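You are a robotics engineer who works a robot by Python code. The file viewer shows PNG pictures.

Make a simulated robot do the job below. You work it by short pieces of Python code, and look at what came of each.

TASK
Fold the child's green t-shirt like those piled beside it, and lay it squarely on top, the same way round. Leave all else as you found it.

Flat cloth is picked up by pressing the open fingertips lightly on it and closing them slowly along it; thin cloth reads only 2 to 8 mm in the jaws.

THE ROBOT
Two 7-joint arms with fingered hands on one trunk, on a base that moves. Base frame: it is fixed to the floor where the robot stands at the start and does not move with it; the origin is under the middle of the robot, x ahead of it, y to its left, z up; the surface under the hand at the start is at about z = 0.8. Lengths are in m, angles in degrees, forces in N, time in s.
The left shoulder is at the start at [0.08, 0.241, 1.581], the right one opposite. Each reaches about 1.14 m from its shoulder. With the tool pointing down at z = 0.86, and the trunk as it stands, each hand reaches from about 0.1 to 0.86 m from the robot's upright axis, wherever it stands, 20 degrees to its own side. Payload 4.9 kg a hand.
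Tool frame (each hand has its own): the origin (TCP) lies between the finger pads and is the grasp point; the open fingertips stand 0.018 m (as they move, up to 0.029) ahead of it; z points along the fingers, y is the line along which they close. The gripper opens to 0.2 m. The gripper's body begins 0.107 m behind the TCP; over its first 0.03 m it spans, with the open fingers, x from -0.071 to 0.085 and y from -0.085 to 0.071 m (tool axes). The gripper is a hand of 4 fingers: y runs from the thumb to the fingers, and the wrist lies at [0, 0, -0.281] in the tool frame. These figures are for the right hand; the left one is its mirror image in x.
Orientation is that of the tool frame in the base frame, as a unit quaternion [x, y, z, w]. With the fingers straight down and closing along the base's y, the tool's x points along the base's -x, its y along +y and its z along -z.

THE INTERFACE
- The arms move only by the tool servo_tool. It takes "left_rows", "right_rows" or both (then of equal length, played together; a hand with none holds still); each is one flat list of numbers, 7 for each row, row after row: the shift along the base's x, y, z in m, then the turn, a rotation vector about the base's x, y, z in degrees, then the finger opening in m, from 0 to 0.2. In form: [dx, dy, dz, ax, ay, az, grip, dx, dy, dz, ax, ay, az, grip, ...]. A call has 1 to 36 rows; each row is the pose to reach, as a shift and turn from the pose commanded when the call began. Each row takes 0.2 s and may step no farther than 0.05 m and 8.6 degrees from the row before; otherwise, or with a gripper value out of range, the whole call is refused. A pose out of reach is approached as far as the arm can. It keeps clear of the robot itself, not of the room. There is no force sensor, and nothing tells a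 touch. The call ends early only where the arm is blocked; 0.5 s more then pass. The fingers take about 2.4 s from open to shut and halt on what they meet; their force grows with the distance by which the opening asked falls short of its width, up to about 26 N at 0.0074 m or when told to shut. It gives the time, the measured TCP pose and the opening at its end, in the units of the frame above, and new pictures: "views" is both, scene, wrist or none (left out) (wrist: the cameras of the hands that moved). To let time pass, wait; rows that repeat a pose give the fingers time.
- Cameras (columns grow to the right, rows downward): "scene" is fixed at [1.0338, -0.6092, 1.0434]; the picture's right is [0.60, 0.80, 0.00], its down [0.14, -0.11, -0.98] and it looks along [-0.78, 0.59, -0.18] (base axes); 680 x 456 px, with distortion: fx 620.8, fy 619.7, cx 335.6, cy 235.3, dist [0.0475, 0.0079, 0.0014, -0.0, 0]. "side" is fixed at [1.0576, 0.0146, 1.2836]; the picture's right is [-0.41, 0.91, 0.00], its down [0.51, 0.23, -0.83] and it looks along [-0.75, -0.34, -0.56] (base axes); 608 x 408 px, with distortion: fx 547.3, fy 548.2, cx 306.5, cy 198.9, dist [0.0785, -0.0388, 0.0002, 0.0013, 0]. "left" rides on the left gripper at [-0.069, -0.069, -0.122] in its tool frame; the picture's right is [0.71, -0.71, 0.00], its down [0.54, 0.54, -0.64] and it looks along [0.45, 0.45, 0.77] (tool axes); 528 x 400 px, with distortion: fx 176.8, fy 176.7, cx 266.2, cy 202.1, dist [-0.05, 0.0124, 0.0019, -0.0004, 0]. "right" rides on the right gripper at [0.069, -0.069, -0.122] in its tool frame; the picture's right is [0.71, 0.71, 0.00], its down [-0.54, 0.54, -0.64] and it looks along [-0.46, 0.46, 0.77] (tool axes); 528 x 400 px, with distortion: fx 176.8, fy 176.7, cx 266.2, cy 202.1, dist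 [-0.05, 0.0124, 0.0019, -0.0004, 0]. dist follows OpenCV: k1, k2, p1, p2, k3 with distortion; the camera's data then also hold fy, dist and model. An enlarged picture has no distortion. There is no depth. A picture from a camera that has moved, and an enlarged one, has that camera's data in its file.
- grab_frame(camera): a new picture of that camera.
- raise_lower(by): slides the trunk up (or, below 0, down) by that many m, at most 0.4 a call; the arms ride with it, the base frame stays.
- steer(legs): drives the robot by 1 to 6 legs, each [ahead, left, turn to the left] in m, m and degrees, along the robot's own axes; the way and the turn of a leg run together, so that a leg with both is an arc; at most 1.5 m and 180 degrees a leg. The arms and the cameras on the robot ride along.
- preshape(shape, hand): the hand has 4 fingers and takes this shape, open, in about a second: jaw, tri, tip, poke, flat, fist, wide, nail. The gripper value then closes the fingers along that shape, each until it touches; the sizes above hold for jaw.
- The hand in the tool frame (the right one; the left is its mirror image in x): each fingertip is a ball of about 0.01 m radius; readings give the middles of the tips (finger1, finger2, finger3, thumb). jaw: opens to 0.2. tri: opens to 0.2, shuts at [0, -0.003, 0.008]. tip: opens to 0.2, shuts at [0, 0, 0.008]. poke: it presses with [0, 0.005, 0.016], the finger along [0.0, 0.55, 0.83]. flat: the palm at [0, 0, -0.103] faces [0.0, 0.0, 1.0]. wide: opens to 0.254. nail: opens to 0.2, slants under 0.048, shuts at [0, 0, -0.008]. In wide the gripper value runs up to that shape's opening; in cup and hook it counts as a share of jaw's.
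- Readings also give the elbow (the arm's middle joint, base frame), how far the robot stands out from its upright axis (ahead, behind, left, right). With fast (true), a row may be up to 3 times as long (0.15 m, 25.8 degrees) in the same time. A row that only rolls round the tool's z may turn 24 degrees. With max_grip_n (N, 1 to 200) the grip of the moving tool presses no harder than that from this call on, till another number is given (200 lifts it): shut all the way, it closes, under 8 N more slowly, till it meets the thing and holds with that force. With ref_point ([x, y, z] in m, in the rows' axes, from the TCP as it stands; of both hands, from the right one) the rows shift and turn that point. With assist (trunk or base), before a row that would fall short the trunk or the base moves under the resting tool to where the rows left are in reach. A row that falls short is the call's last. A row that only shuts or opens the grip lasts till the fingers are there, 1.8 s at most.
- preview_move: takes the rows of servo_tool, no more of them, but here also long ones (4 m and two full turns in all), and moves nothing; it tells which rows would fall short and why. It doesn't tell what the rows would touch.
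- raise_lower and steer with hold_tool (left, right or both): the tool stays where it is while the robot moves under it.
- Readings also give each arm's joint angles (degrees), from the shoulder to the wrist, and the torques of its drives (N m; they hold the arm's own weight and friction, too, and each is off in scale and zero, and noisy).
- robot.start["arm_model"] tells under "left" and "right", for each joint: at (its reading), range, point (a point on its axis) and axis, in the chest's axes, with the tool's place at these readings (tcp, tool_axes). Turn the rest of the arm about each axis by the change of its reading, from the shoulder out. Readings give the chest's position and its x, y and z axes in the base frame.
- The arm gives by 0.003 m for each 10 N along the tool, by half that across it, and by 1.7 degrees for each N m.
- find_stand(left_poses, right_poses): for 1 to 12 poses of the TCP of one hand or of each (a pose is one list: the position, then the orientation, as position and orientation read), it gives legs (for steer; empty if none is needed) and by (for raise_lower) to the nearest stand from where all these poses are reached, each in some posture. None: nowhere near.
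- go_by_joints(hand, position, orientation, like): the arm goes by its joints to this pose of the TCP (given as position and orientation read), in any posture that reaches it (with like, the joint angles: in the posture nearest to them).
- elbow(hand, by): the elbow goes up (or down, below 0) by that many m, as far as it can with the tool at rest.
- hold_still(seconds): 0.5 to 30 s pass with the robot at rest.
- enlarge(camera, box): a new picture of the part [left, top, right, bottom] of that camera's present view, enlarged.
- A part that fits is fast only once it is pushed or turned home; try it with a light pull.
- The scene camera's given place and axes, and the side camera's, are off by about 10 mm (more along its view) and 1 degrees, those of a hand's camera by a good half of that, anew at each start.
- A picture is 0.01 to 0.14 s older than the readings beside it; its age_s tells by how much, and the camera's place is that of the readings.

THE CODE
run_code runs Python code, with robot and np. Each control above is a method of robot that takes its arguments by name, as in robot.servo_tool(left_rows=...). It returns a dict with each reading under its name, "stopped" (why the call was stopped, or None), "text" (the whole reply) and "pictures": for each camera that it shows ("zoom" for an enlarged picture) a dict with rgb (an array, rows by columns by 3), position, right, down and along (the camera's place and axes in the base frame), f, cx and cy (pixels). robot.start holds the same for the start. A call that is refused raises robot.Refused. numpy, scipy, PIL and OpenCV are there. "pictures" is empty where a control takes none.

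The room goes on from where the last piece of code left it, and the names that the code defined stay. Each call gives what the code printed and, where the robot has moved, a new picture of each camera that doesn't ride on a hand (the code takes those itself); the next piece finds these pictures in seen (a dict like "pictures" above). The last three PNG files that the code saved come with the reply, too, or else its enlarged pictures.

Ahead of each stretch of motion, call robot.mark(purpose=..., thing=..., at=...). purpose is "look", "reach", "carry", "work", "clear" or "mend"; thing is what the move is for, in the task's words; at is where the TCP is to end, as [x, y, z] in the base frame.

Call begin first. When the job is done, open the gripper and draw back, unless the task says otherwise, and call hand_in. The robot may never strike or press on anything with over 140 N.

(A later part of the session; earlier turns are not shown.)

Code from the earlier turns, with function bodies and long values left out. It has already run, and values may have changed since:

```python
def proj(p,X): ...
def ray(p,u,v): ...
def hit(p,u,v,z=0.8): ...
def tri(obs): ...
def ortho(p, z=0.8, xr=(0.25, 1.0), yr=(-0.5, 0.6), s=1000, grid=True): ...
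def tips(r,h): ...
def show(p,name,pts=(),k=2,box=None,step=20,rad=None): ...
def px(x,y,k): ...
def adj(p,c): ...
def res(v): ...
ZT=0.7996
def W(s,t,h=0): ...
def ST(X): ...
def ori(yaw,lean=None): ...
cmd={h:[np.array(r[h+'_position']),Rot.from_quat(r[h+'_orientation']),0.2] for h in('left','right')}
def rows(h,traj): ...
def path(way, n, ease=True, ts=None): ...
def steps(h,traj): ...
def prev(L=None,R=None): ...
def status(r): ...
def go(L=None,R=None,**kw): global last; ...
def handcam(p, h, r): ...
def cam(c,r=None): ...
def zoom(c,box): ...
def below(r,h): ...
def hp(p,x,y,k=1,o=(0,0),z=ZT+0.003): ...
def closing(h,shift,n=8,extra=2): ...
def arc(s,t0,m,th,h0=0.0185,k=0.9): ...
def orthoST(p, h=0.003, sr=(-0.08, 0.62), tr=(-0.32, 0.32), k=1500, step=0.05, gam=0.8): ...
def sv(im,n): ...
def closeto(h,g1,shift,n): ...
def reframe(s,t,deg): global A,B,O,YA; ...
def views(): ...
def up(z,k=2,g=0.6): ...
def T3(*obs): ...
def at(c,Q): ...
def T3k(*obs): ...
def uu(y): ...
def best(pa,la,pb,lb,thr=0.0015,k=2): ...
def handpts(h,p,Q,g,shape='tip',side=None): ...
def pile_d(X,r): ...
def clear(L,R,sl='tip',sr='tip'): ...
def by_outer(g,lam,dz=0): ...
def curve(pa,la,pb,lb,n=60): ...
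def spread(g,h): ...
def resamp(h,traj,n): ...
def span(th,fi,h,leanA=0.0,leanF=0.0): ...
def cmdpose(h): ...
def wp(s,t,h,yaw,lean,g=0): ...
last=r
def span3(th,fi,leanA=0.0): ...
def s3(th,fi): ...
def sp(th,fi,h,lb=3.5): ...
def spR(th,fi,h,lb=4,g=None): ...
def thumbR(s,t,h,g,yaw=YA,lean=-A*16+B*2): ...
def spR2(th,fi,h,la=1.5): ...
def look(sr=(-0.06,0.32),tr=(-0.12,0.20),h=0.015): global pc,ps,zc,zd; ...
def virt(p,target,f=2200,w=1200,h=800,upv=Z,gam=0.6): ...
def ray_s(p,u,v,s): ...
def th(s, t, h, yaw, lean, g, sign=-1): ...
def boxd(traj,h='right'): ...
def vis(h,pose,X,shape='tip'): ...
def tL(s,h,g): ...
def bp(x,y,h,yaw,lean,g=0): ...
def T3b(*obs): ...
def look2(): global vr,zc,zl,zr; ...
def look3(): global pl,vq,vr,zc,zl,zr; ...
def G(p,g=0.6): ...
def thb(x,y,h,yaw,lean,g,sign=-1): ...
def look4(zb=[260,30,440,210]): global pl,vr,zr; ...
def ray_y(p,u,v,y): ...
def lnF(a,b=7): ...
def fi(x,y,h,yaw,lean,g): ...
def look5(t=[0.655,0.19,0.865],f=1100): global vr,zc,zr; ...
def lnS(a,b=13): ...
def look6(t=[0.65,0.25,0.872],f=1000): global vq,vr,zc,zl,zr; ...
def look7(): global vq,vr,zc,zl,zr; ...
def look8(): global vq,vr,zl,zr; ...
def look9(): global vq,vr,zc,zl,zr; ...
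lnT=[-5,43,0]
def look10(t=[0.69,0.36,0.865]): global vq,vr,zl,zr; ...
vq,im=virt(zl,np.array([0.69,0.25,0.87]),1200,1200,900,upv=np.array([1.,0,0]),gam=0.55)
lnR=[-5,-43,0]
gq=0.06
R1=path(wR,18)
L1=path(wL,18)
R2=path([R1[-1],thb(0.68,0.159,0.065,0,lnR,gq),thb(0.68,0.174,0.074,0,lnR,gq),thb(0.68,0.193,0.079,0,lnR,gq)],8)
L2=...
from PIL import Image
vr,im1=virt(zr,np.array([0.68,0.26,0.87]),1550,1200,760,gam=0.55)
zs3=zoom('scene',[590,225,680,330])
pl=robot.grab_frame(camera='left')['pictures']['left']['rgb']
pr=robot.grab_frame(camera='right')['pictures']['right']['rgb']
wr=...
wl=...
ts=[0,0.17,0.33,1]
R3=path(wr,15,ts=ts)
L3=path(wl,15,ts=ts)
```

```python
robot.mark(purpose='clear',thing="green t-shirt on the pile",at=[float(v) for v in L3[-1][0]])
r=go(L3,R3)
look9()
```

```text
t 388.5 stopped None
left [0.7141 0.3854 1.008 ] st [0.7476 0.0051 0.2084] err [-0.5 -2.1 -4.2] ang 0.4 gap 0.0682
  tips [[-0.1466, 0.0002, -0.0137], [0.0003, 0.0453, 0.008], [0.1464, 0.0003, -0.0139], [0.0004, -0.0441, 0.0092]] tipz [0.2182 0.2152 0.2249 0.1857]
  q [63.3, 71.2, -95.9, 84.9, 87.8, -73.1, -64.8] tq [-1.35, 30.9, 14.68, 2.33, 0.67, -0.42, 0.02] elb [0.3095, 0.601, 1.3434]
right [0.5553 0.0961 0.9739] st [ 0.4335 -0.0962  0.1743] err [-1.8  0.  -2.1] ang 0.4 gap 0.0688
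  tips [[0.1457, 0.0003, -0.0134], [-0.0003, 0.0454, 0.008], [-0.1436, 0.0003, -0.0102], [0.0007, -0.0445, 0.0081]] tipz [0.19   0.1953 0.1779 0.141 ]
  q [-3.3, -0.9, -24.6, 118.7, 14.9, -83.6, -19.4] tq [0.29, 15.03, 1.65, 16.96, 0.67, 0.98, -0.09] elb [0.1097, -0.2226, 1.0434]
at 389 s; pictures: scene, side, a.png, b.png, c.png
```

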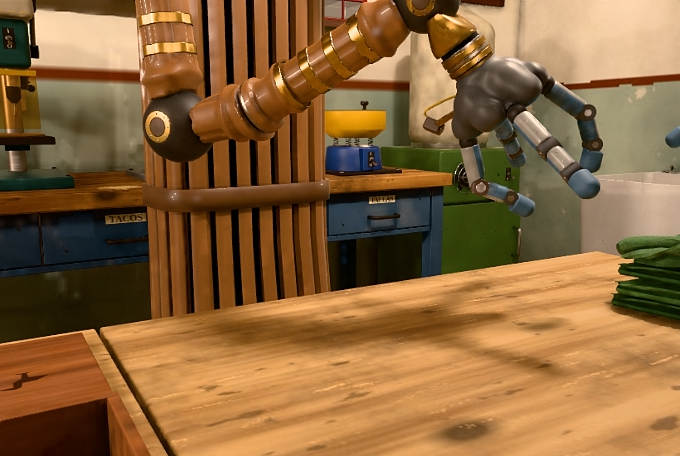

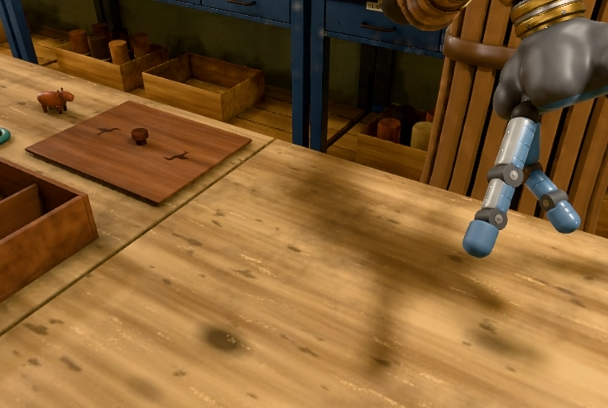

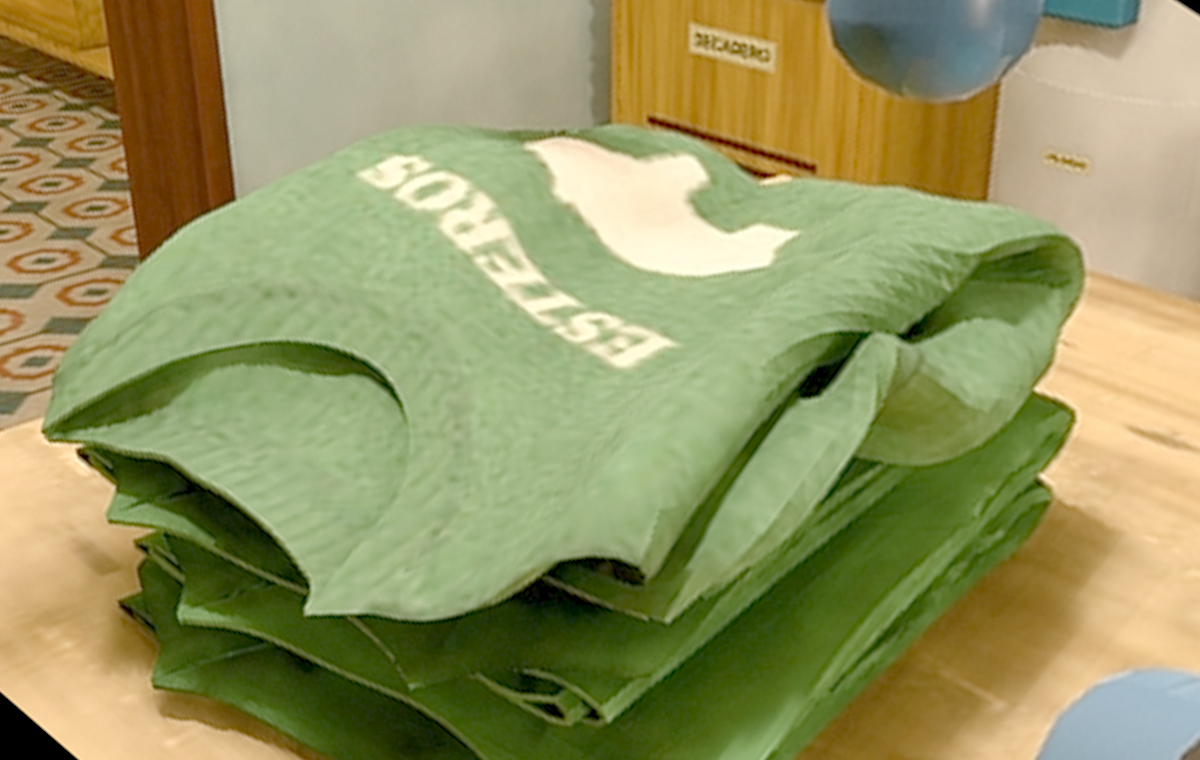

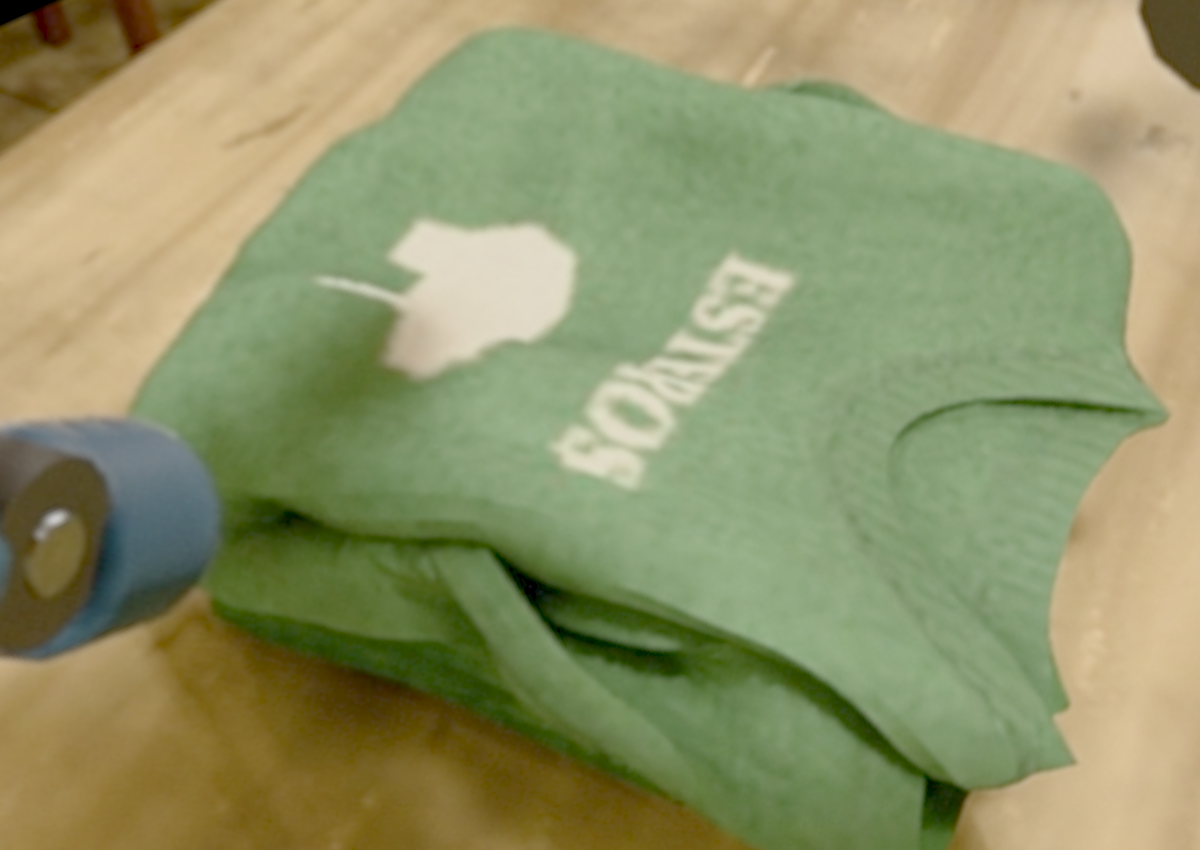

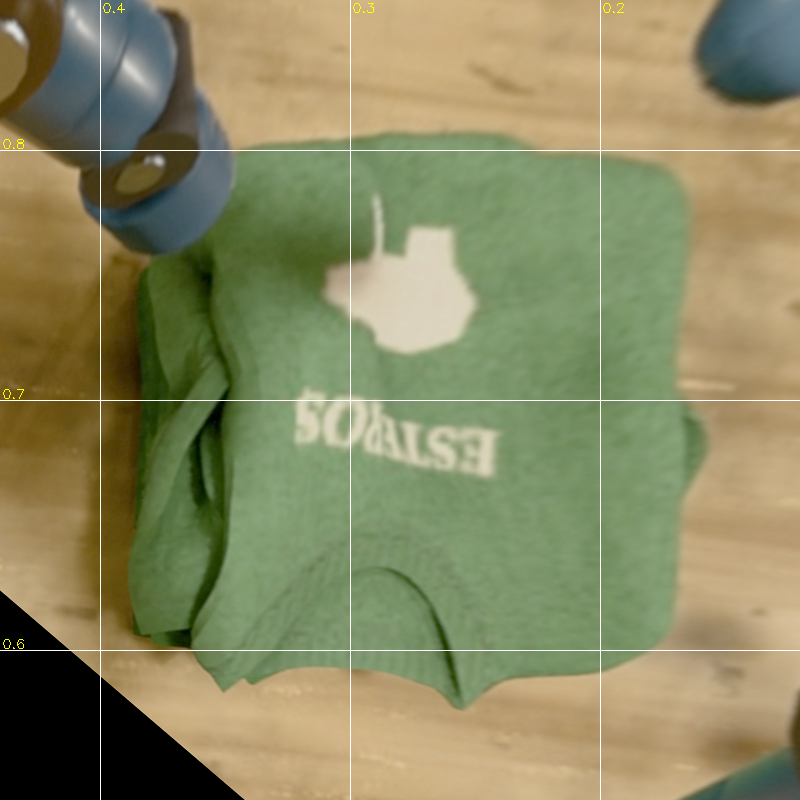

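```python
pts={'E top outer':((622,367),(796,273)),'E bottom outer':((680,346),(735,253)),'S top':((360,177),(632,487)),'S bottom':((405,155),(552,445)),
'neck R':((305,612),(1167,414)),'neck L':((45,435),(1073,763)),'rear foot':((797,232),(418,218)),'nose':((526,145),(418,380))}
for k,(a,b) in pts.items():
    X,e=tri([(vr,*a),(vq,*b)]); print(k,(X-[0,0,ZT]).round(4),e)
zs4=zoom('scene',[590,225,680,330]); Image.fromarray(zs4['rgb']).save('s.png')
z2=zoom('left',[200,60,400,260]); _,im=virt(z2,np.array([0.69,0.35,0.86]),1250,1200,850,gam=0.6); sv(im,'b')
```

```text
E top outer [0.6691 0.2443 0.0827] [0.0001, 0.0001]
E bottom outer [0.6865 0.2416 0.0821] [0.0006, 0.0006]
S top [0.6773 0.3394 0.1052] [0.0002, 0.0002]
S bottom [0.694  0.3386 0.108 ] [0.0009, 0.0009]
neck R [0.5732 0.2422 0.0673] [0.0005, 0.0005]
neck L [0.5812 0.3433 0.0671] [0.0, 0.0]
rear foot [0.7673 0.2619 0.0831] [0.0001, 0.0001]
nose [0.7298 0.3289 0.1035] [0.0, 0.0]
at 389 s; pictures: s.png, b.png
```

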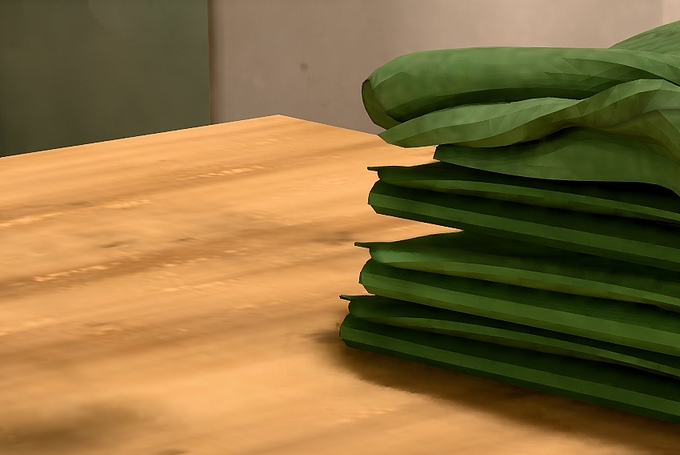

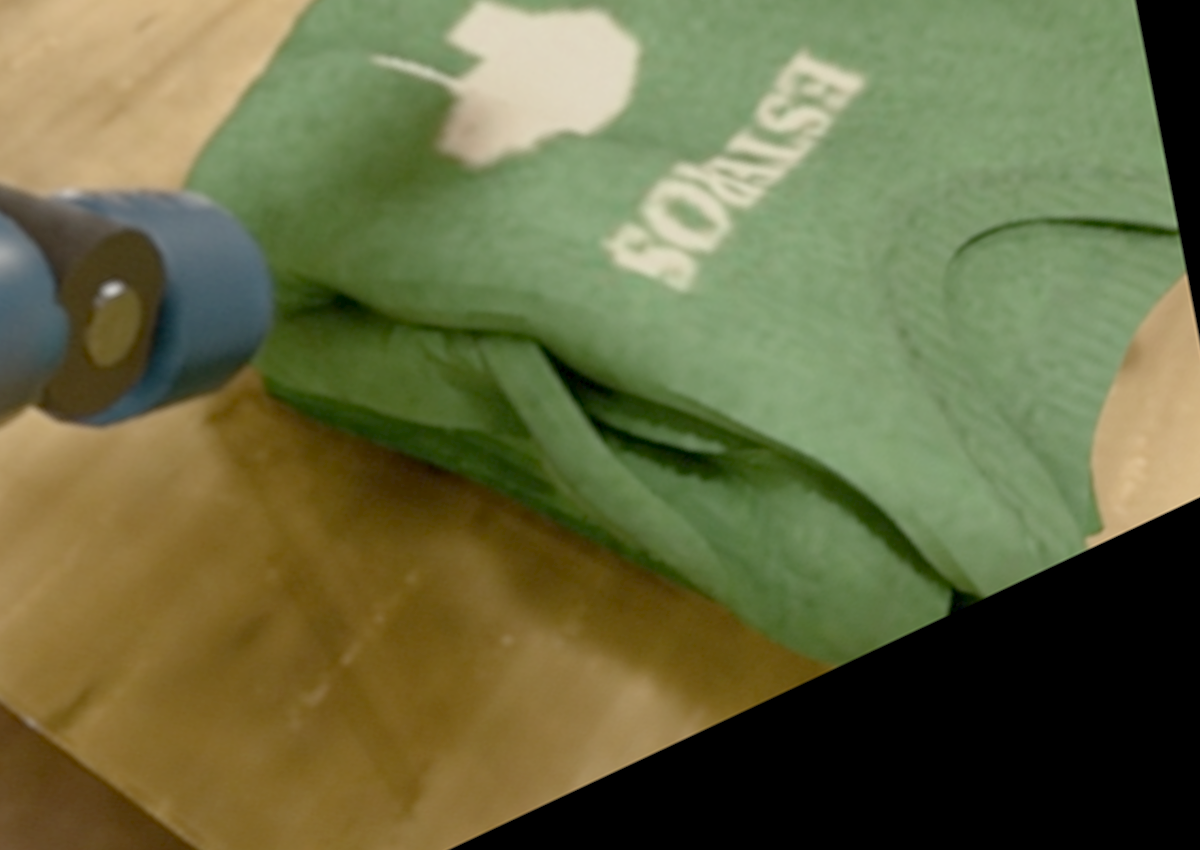

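```python
print(vq['position'],vr['position'])
def H(p,u,v,h): 
    c=np.array(p['position']); d=np.array(p['along'])+(u-p['cx'])/p['f']*np.array(p['right'])+(v-p['cy'])/p['f']*np.array(p['down'])
    return (c+d*(ZT+h-c[2])/d[2]-[0,0,ZT]).round(3)
for nm,(u,v),hs in [('pile top neck R',(413,688),(0.04,0.045,0.05)),('pile top neck L',(108,520),(0.04,0.045,0.05)),('pile top corner R near',(603,722),(0.035,0.04,0.045)),('pile top corner R far',(1072,410),(0.035,0.04,0.045)),('ours corner R near',(645,580),(0.06,0.065,0.07)),('ours corner R far',(1080,260),(0.07,0.08,0.09)),('under corner R near',(668,620),(0.05,0.055,0.06))]:
    print(nm,[H(vr,u,v,h).tolist() for h in hs])
vb,_=virt(z2,np.array([0.69,0.35,0.86]),1250,1200,850,gam=0.6)
for nm,(u,v),hs in [('bulge near',(800,655),(0.04,0.05,0.06)),('bulge mid',(570,490),(0.05,0.06,0.07)),('bulge far',(270,365),(0.04,0.05,0.06)),('pile bottom edge',(500,490),(0.0,0.005,0.01)),('pile bottom edge far',(275,395),(0.0,0.005,0.01)),('top edge L',(530,335),(0.09,0.095,0.1))]:
    print(nm,[H(vb,u,v,h).tolist() for h in hs])
z3=zoom('left',[230,20,430,220]); _,im=virt(z3,np.array([0.62,0.35,0.86]),1250,1200,850,gam=0.6); sv(im,'b')
```

```text
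[0.62690277 0.47942277 1.09899929] [0.42210772 0.04342873 1.03300068]
pile top neck R [[0.594, 0.237, 0.04], [0.589, 0.232, 0.045], [0.585, 0.227, 0.05]]
pile top neck L [[0.592, 0.341, 0.04], [0.588, 0.334, 0.045], [0.584, 0.326, 0.05]]
pile top corner R near [[0.615, 0.205, 0.035], [0.61, 0.201, 0.04], [0.605, 0.197, 0.045]]
pile top corner R far [[0.807, 0.192, 0.035], [0.797, 0.189, 0.04], [0.787, 0.185, 0.045]]
ours corner R near [[0.631, 0.207, 0.06], [0.625, 0.202, 0.065], [0.619, 0.198, 0.07]]
ours corner R far [[0.83, 0.206, 0.07], [0.805, 0.196, 0.08], [0.78, 0.186, 0.09]]
under corner R near [[0.634, 0.203, 0.05], [0.629, 0.199, 0.055], [0.623, 0.195, 0.06]]
bulge near [[0.631, 0.372, 0.04], [0.63, 0.377, 0.05], [0.63, 0.381, 0.06]]
bulge mid [[0.691, 0.363, 0.05], [0.689, 0.367, 0.06], [0.686, 0.372, 0.07]]
bulge far [[0.777, 0.359, 0.04], [0.771, 0.364, 0.05], [0.765, 0.369, 0.06]]
pile bottom edge [[0.721, 0.348, -0.0], [0.72, 0.35, 0.005], [0.718, 0.352, 0.01]]
pile bottom edge far [[0.793, 0.349, 0.0], [0.79, 0.351, 0.005], [0.788, 0.353, 0.01]]
top edge L [[0.704, 0.353, 0.09], [0.703, 0.356, 0.095], [0.701, 0.359, 0.1]]
at 389 s; pictures: b.png
```

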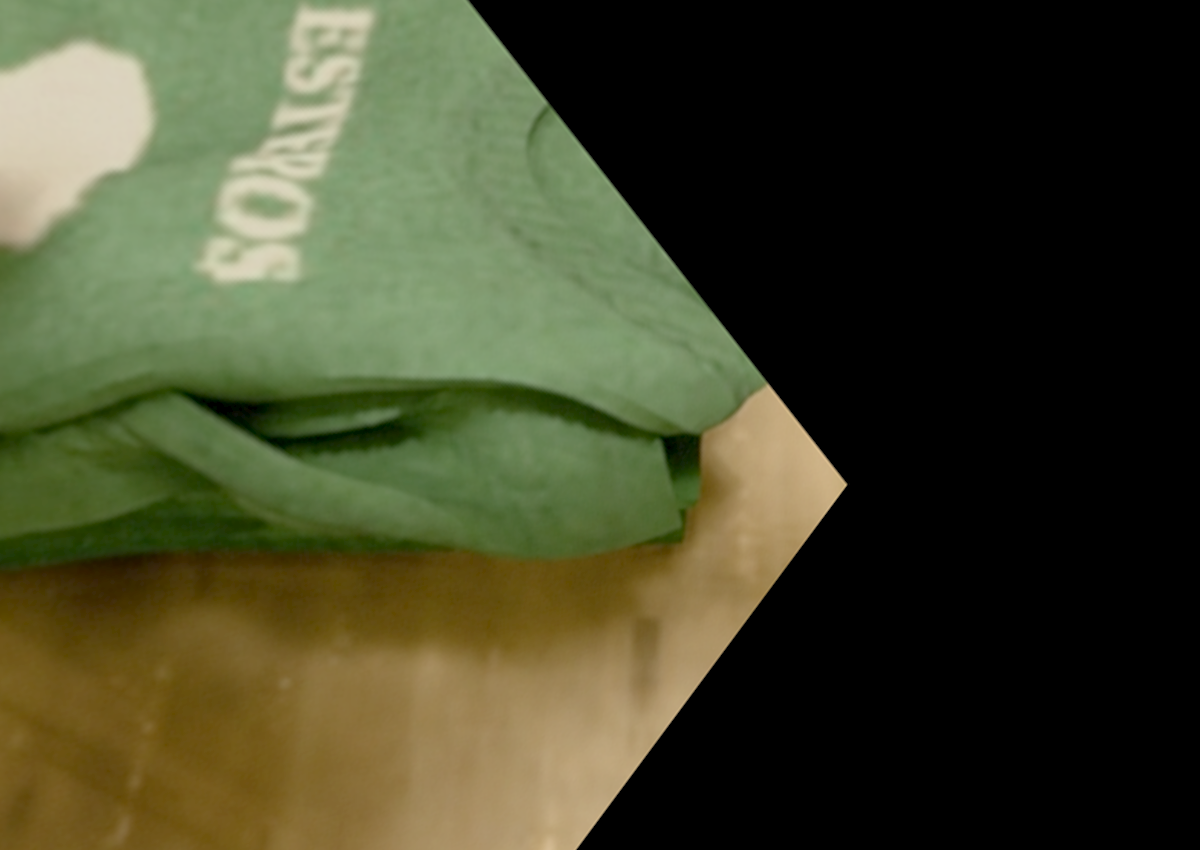

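```python
gp=0.014
wl=[tuple(cmd['left']), bp(0.702,0.345,0.150,-177,[0,3,0],gp), bp(0.700,0.341,0.120,-177,[0,0,0],gp), bp(0.700,0.335,0.086,-177,[0,0,0],gp)]
L4=path(wl,12,ts=[0,0.5,0.68,1.0])
print(steps('left',L4))
for l in L4:
    tl=l[0]+l[1].apply([0,-(0.01+l[2]/2),0.008]); fl=l[0]+l[1].apply([0,(0.01+l[2]/2),0.008])
    print(np.round(tl-[0,0,ZT],3),np.round(fl-[0,0,ZT],3),round(l[2],3),np.round(l[0]+l[1].apply([-0.146,0,-0.013])-[0,0,ZT],3),np.round(l[0]+l[1].apply([0.146,0,-0.013])-[0,0,ZT],3))
o=clear(L4,None); prev(L4,None)
```

```text
(np.float64(0.0178), np.float64(3.2))
[0.71  0.417 0.19 ] [0.716 0.34  0.213] 0.06 [0.567 0.372 0.218] [0.858 0.397 0.225]
[0.708 0.404 0.187] [0.713 0.338 0.204] 0.048 [0.565 0.365 0.213] [0.856 0.388 0.218]
[0.707 0.39  0.181] [0.71  0.336 0.193] 0.036 [0.562 0.357 0.205] [0.853 0.378 0.21 ]
[0.705 0.378 0.173] [0.707 0.334 0.18 ] 0.025 [0.56  0.349 0.196] [0.851 0.369 0.198]
[0.703 0.368 0.162] [0.705 0.331 0.166] 0.017 [0.558 0.343 0.184] [0.849 0.36  0.185]
[0.701 0.362 0.149] [0.703 0.328 0.151] 0.014 [0.556 0.338 0.171] [0.848 0.354 0.171]
[0.7   0.359 0.132] [0.701 0.325 0.133] 0.014 [0.555 0.335 0.154] [0.846 0.351 0.153]
[0.699 0.357 0.117] [0.701 0.324 0.117] 0.014 [0.554 0.333 0.138] [0.846 0.348 0.138]
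[0.699 0.356 0.105] [0.701 0.322 0.105] 0.014 [0.554 0.331 0.126] [0.846 0.346 0.126]
[0.699 0.354 0.096] [0.701 0.32  0.096] 0.014 [0.554 0.329 0.117] [0.846 0.345 0.117]
[0.699 0.353 0.09 ] [0.701 0.319 0.09 ] 0.014 [0.554 0.328 0.111] [0.846 0.343 0.111]
[0.699 0.352 0.086] [0.701 0.318 0.086] 0.014 [0.554 0.327 0.107] [0.846 0.343 0.107]
hands [202, 194, 186, 178, 172, 168, 168, 167, 164, 162, 161, 160]
pile [120, 120, 114, 103, 91, 78, 61, 45, 34, 25, 18, 15]
lowL [176, 173, 167, 159, 148, 135, 118, 103, 91, 82, 76, 72]
lowR [129, 129, 129, 129, 129, 129, 129, 129, 129, 129, 129, 129]
every row is in reach
left fingertips at the last pose, as now bent (base frame): [[0.553, 0.327, 0.903], [0.702, 0.29, 0.882], [0.845, 0.343, 0.902], [0.697, 0.38, 0.88]]
at 389 s; pictures: scene, side
```

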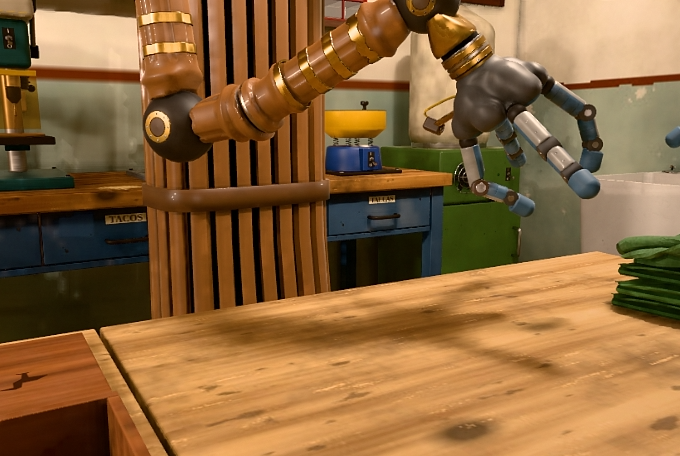

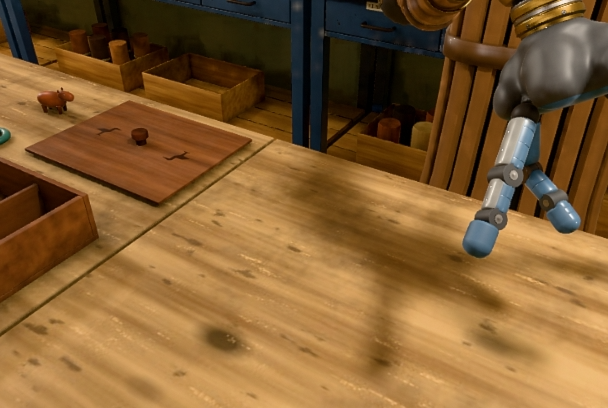

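```python
wl=[tuple(cmd['left']), bp(0.702,0.341,0.150,-177,[0,3,0],gp), bp(0.700,0.337,0.120,-177,[0,0,0],gp), bp(0.700,0.332,0.086,-177,[0,0,0],gp)]
L4=path(wl,12,ts=[0,0.5,0.68,1.0])
gs=[0.058,0.046,0.034,0.023]+[gp]*8
L4=[(l[0],l[1],g_) for l,g_ in zip(L4,gs)]
robot.mark(purpose='work',thing="green t-shirt (pat it flat on the pile)",at=[float(v) for v in L4[-1][0]])
r=go(L4,None)
print(tips(last,'left'))
zr=zoom('right',[225,80,385,230]); vr,im1=virt(zr,np.array([0.68,0.26,0.87]),1550,1200,760,gam=0.7); sv(im1,'a')
pl=robot.grab_frame(camera='left')['pictures']['left']['rgb']
Image.fromarray(pl).resize((1056,800),Image.LANCZOS).save('l.png')
```

```text
t 391.4 stopped None
left [0.6972 0.3311 0.8902] st [ 0.6911 -0.0012  0.0906] err [-2.8 -0.9 -3.4] ang 0.1 gap 0.014
  tips [[-0.1445, -0.0004, -0.0134], [-0.0006, 0.0149, 0.0075], [0.1423, -0.0002, -0.0105], [-0.0003, -0.0159, 0.0087]] tipz [0.104  0.0831 0.1011 0.0819]
  q [51.6, 69.2, -107.7, 83.7, 70.0, -71.1, -48.4] tq [-2.07, 29.16, 12.83, 1.92, 0.19, -0.6, 0.04] elb [0.3665, 0.5403, 1.3209]
right [0.555  0.0958 0.9745] st [ 0.4332 -0.0965  0.1749] err [-2.1 -0.3 -1.5] ang 0.4 gap 0.0688
  tips [[0.1457, 0.0003, -0.0134], [-0.0003, 0.0454, 0.008], [-0.1436, 0.0003, -0.0102], [0.0007, -0.0445, 0.0081]] tipz [0.1906 0.1959 0.1785 0.1416]
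  q [-3.3, -0.9, -24.6, 118.7, 14.9, -83.6, -19.5] tq [-0.1, 15.11, 1.83, 15.93, 0.54, 1.03, -0.07] elb [0.1092, -0.222, 1.0459]
[[0.55286052 0.32427901 0.9036    ]
 [0.69734528 0.31618863 0.8827    ]
 [0.83931224 0.33841031 0.9007    ]
 [0.69610587 0.34696515 0.8815    ]]
at 392 s; pictures: scene, side, a.png, l.png
```

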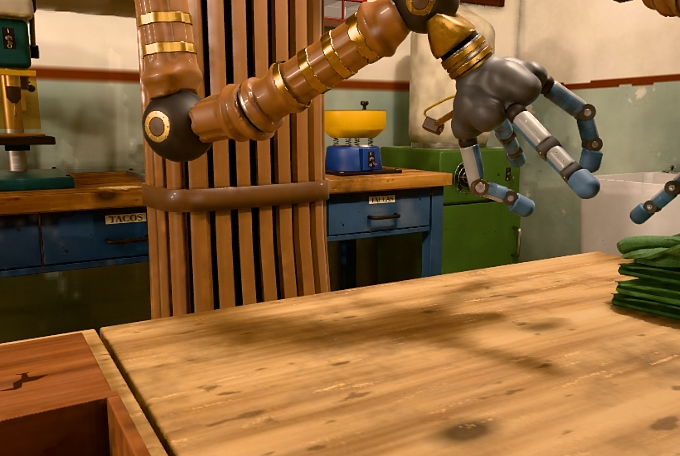

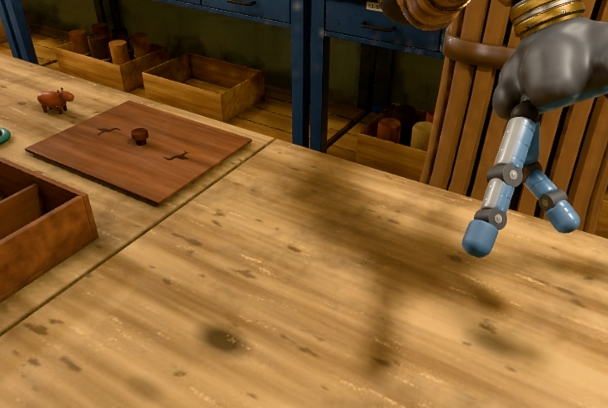

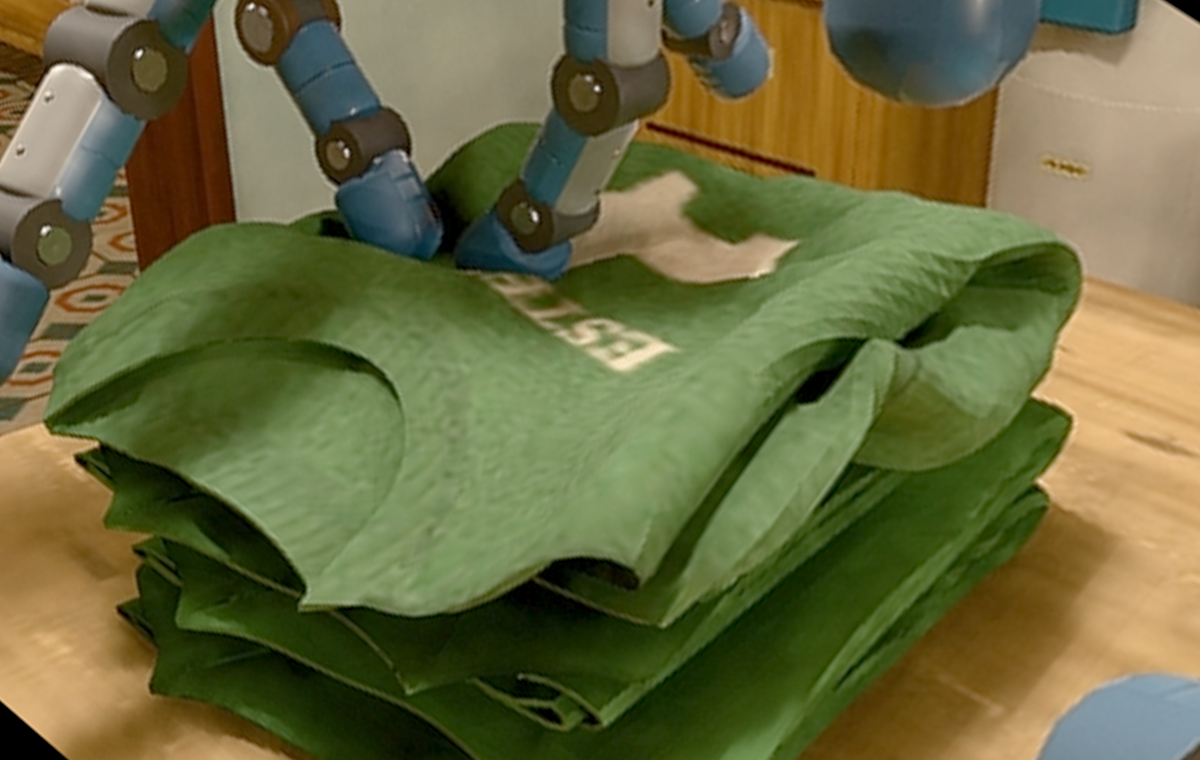

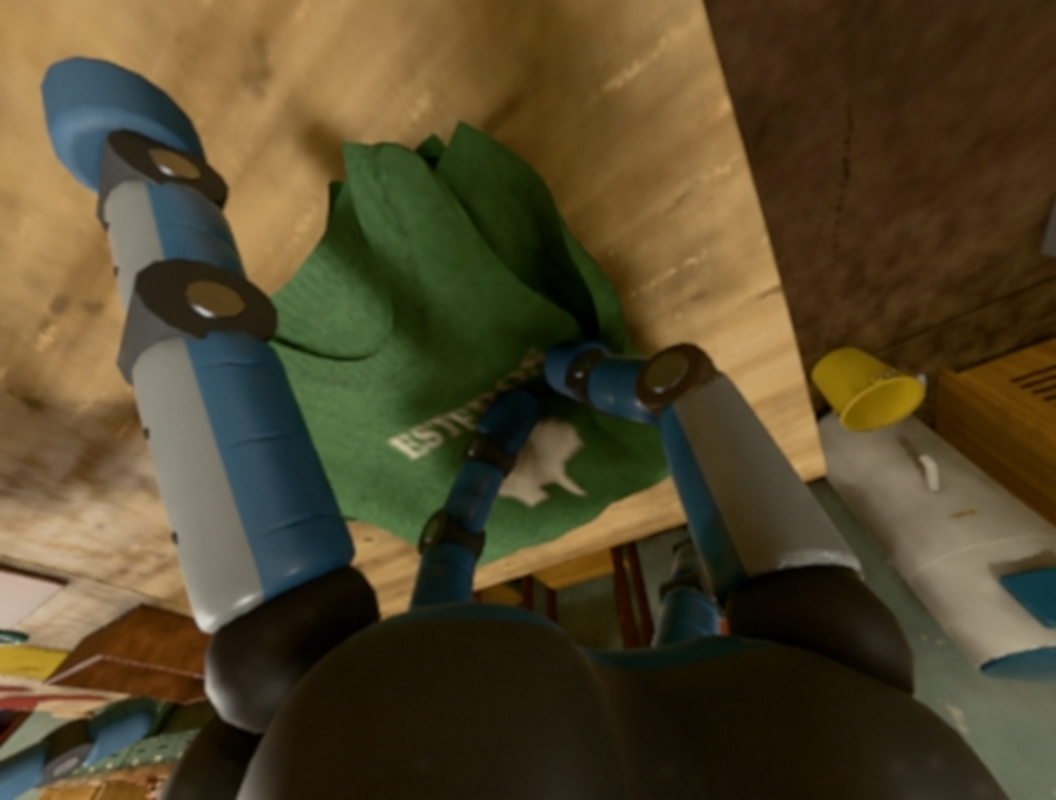

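```python
wl=[tuple(cmd['left']), bp(0.700,0.332,0.135,-177,[0,0,0],gp), bp(0.700,0.30,0.25,-177,[0,0,0],0.14)]
L5=path(wl,11,ts=[0,0.4,1.0])
gs=[gp]*4+[0.03,0.048,0.066,0.084,0.102,0.121,0.14]
L5=[(l[0],l[1],g_) for l,g_ in zip(L5,gs)]
print(steps('left',L5),[round(l[0][2]-ZT-0.008,3) for l in L5])
robot.mark(purpose='clear',thing="green t-shirt on the pile",at=[float(v) for v in L5[-1][0]])
r=go(L5,None)
zr=zoom('right',[225,80,385,230]); vr,im1=virt(zr,np.array([0.68,0.26,0.87]),1550,1200,760,gam=0.7); sv(im1,'a')
zl=zoom('left',[170,10,370,210]); vq,im2=virt(zl,np.array([0.70,0.28,0.87]),1250,1100,1000,gam=0.6); sv(im2,'b')
sv(ortho(G(zl),0.88,(0.54,0.86),(0.12,0.44),2500),'c')
```

```text
(np.float64(0.0214), np.float64(0.0)) [np.float64(0.092), np.float64(0.1), np.float64(0.111), np.float64(0.125), np.float64(0.142), np.float64(0.16), np.float64(0.18), np.float64(0.2), np.float64(0.22), np.float64(0.237), np.float64(0.25)]
t 395.0 stopped None
left [0.6984 0.3026 1.0534] st [0.6633 0.0053 0.2538] err [-1.6  2.6 -4.2] ang 0.1 gap 0.1376
  tips [[-0.146, -0.0007, -0.0143], [0.0004, 0.0802, 0.0079], [0.1423, -0.0002, -0.0105], [-0.0002, -0.0784, 0.0078]] tipz [0.2681 0.2459 0.2643 0.246 ]
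  q [52.2, 80.0, -99.7, 96.3, 78.7, -81.6, -41.3] tq [-2.12, 31.04, 15.35, 0.42, 0.17, -0.78, 0.0] elb [0.3807, 0.5591, 1.4017]
right [0.5551 0.0958 0.9744] st [ 0.4332 -0.0964  0.1748] err [-2.  -0.3 -1.6] ang 0.4 gap 0.0688
  tips [[0.1457, 0.0003, -0.0134], [-0.0003, 0.0454, 0.008], [-0.1436, 0.0003, -0.0102], [0.0007, -0.0445, 0.0081]] tipz [0.1905 0.1958 0.1784 0.1415]
  q [-3.3, -0.8, -24.6, 118.8, 14.9, -83.7, -19.4] tq [-0.3, 14.67, 1.02, 15.87, 0.6, 0.95, -0.1] elb [0.1112, -0.2222, 1.0418]
at 395 s; pictures: scene, side, a.png, b.png, c.png
```

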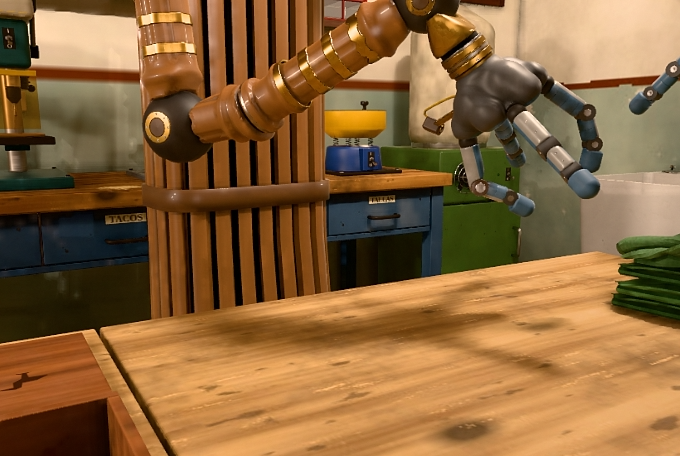

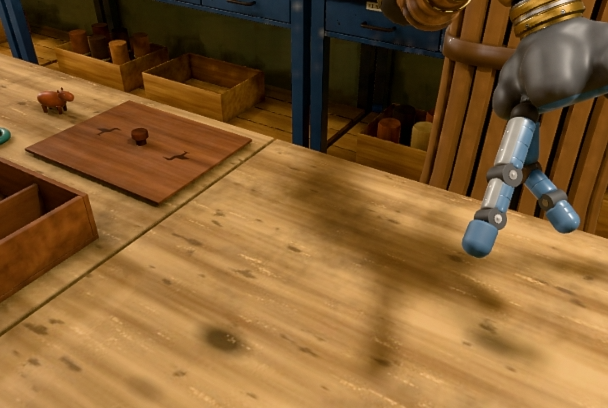

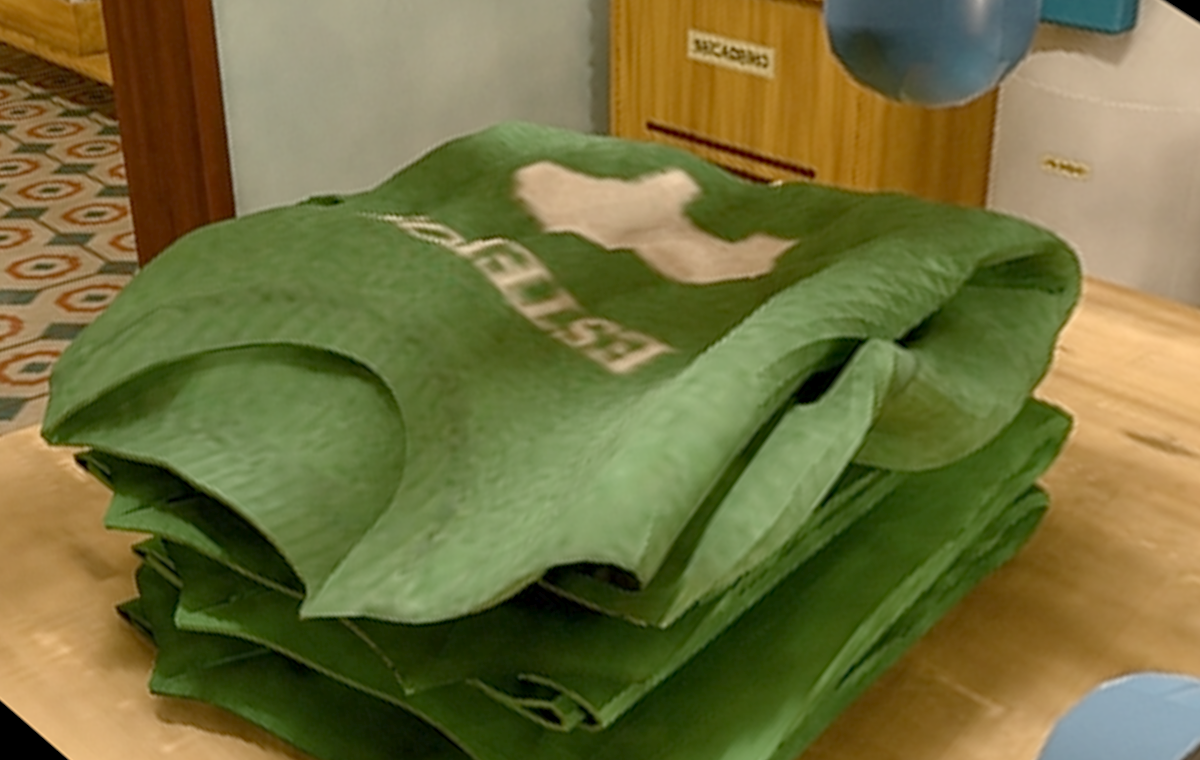

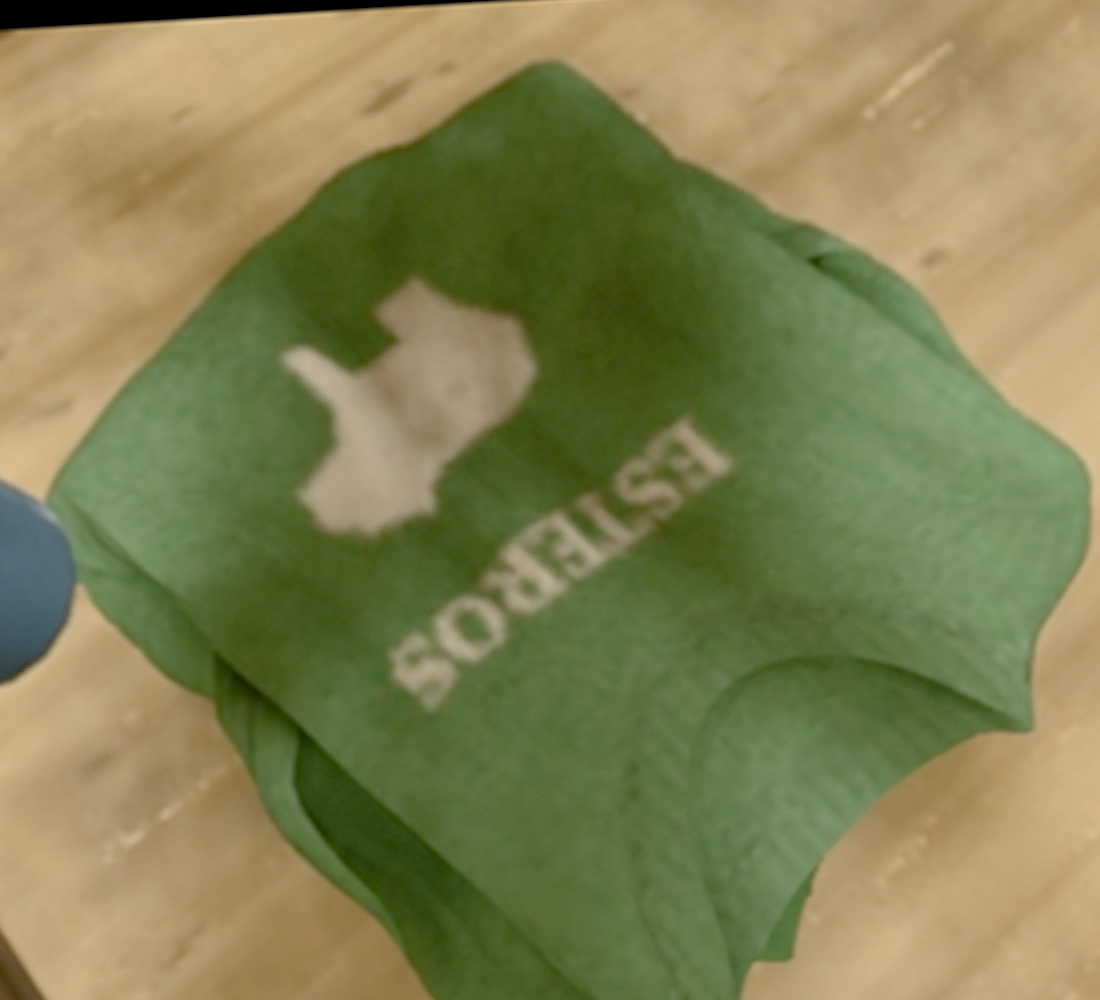

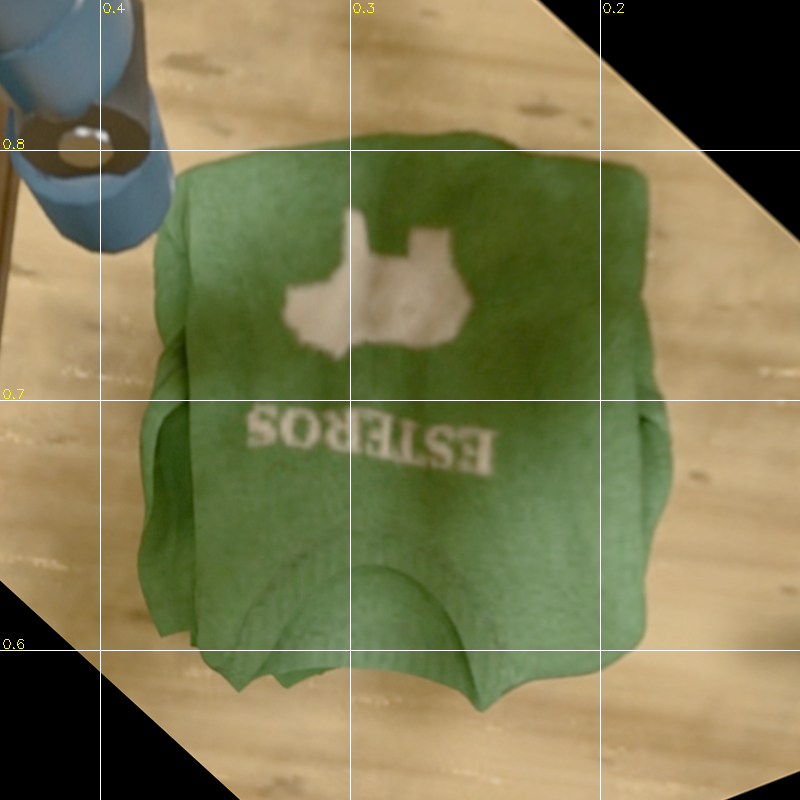

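```python
pts={'E top outer':((622,373),(735,465)),'E bottom outer':((678,351),(692,416)),'neck R':((302,615),(1032,728)),'rear foot':((797,240),(415,279)),'nose':((514,175),(330,533)),'front foot':((680,170),(282,355)),'S top':((358,213),(432,710)),'ridge R':((880,340),(822,258))}
for k,(a,b) in pts.items():
    X,e=tri([(vr,*a),(vq,*b)]); print(k,(X-[0,0,ZT]).round(4),e)
# silhouette peak in the right camera, at assumed y
def Y(p,u,v,y):
    c=np.array(p['position']); d=np.array(p['along'])+(u-p['cx'])/p['f']*np.array(p['right'])+(v-p['cy'])/p['f']*np.array(p['down'])
    return (c+d*(y-c[1])/d[1]-[0,0,ZT]).round(3)
for nm,(u,v),ys in [('peak far left',(510,122),(0.335,0.35,0.36)),('near left',(215,225),(0.33,0.345,0.355)),('right ridge',(830,275),(0.2,0.21,0.22)),('far right',(1000,212),(0.19,0.2,0.21)),('far mid',(680,155),(0.28,0.3,0.32))]:
    print(nm,[Y(vr,u,v,y).tolist() for y in ys])
print(zl['position'])
for nm,(u,v),hs in [('left bulge',(300,850),(0.05,0.06,0.07)),('left far bulge',(130,640),(0.05,0.06,0.07)),('right bulge',(900,280),(0.07,0.08,0.09))]:
    print(nm,[H(vq,u,v,h).tolist() for h in hs])
```

```text
E top outer [0.6693 0.2442 0.0811] [0.0002, 0.0002]
E bottom outer [0.6862 0.2413 0.0814] [0.0, 0.0]
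neck R [0.5728 0.2423 0.0664] [0.0009, 0.0009]
rear foot [0.7671 0.2614 0.0812] [0.0001, 0.0001]
nose [0.7251 0.3288 0.0965] [0.0003, 0.0003]
front foot [0.7699 0.3041 0.0922] [0.0006, 0.0006]
S top [0.6783 0.3419 0.0949] [0.0002, 0.0002]
ridge R [0.6882 0.1907 0.0975] [0.0011, 0.0011]
peak far left [[0.73, 0.335, 0.109], [0.746, 0.35, 0.103], [0.757, 0.36, 0.099]]
near left [[0.624, 0.33, 0.109], [0.635, 0.345, 0.103], [0.642, 0.355, 0.098]]
right ridge [[0.683, 0.2, 0.112], [0.7, 0.21, 0.104], [0.717, 0.22, 0.097]]
far right [[0.74, 0.19, 0.113], [0.762, 0.2, 0.105], [0.783, 0.21, 0.097]]
far mid [[0.737, 0.28, 0.109], [0.763, 0.3, 0.099], [0.79, 0.32, 0.088]]
[0.62068439 0.36484216 1.17313731]
left bulge [[0.687, 0.386, 0.05], [0.685, 0.385, 0.06], [0.683, 0.384, 0.07]]
left far bulge [[0.76, 0.38, 0.05], [0.755, 0.379, 0.06], [0.751, 0.379, 0.07]]
right bulge [[0.674, 0.165, 0.07], [0.672, 0.172, 0.08], [0.67, 0.178, 0.09]]
at 395 s; pictures: none, as the robot has not moved
```

Request:
hand_in()

```text
Handed in.
```

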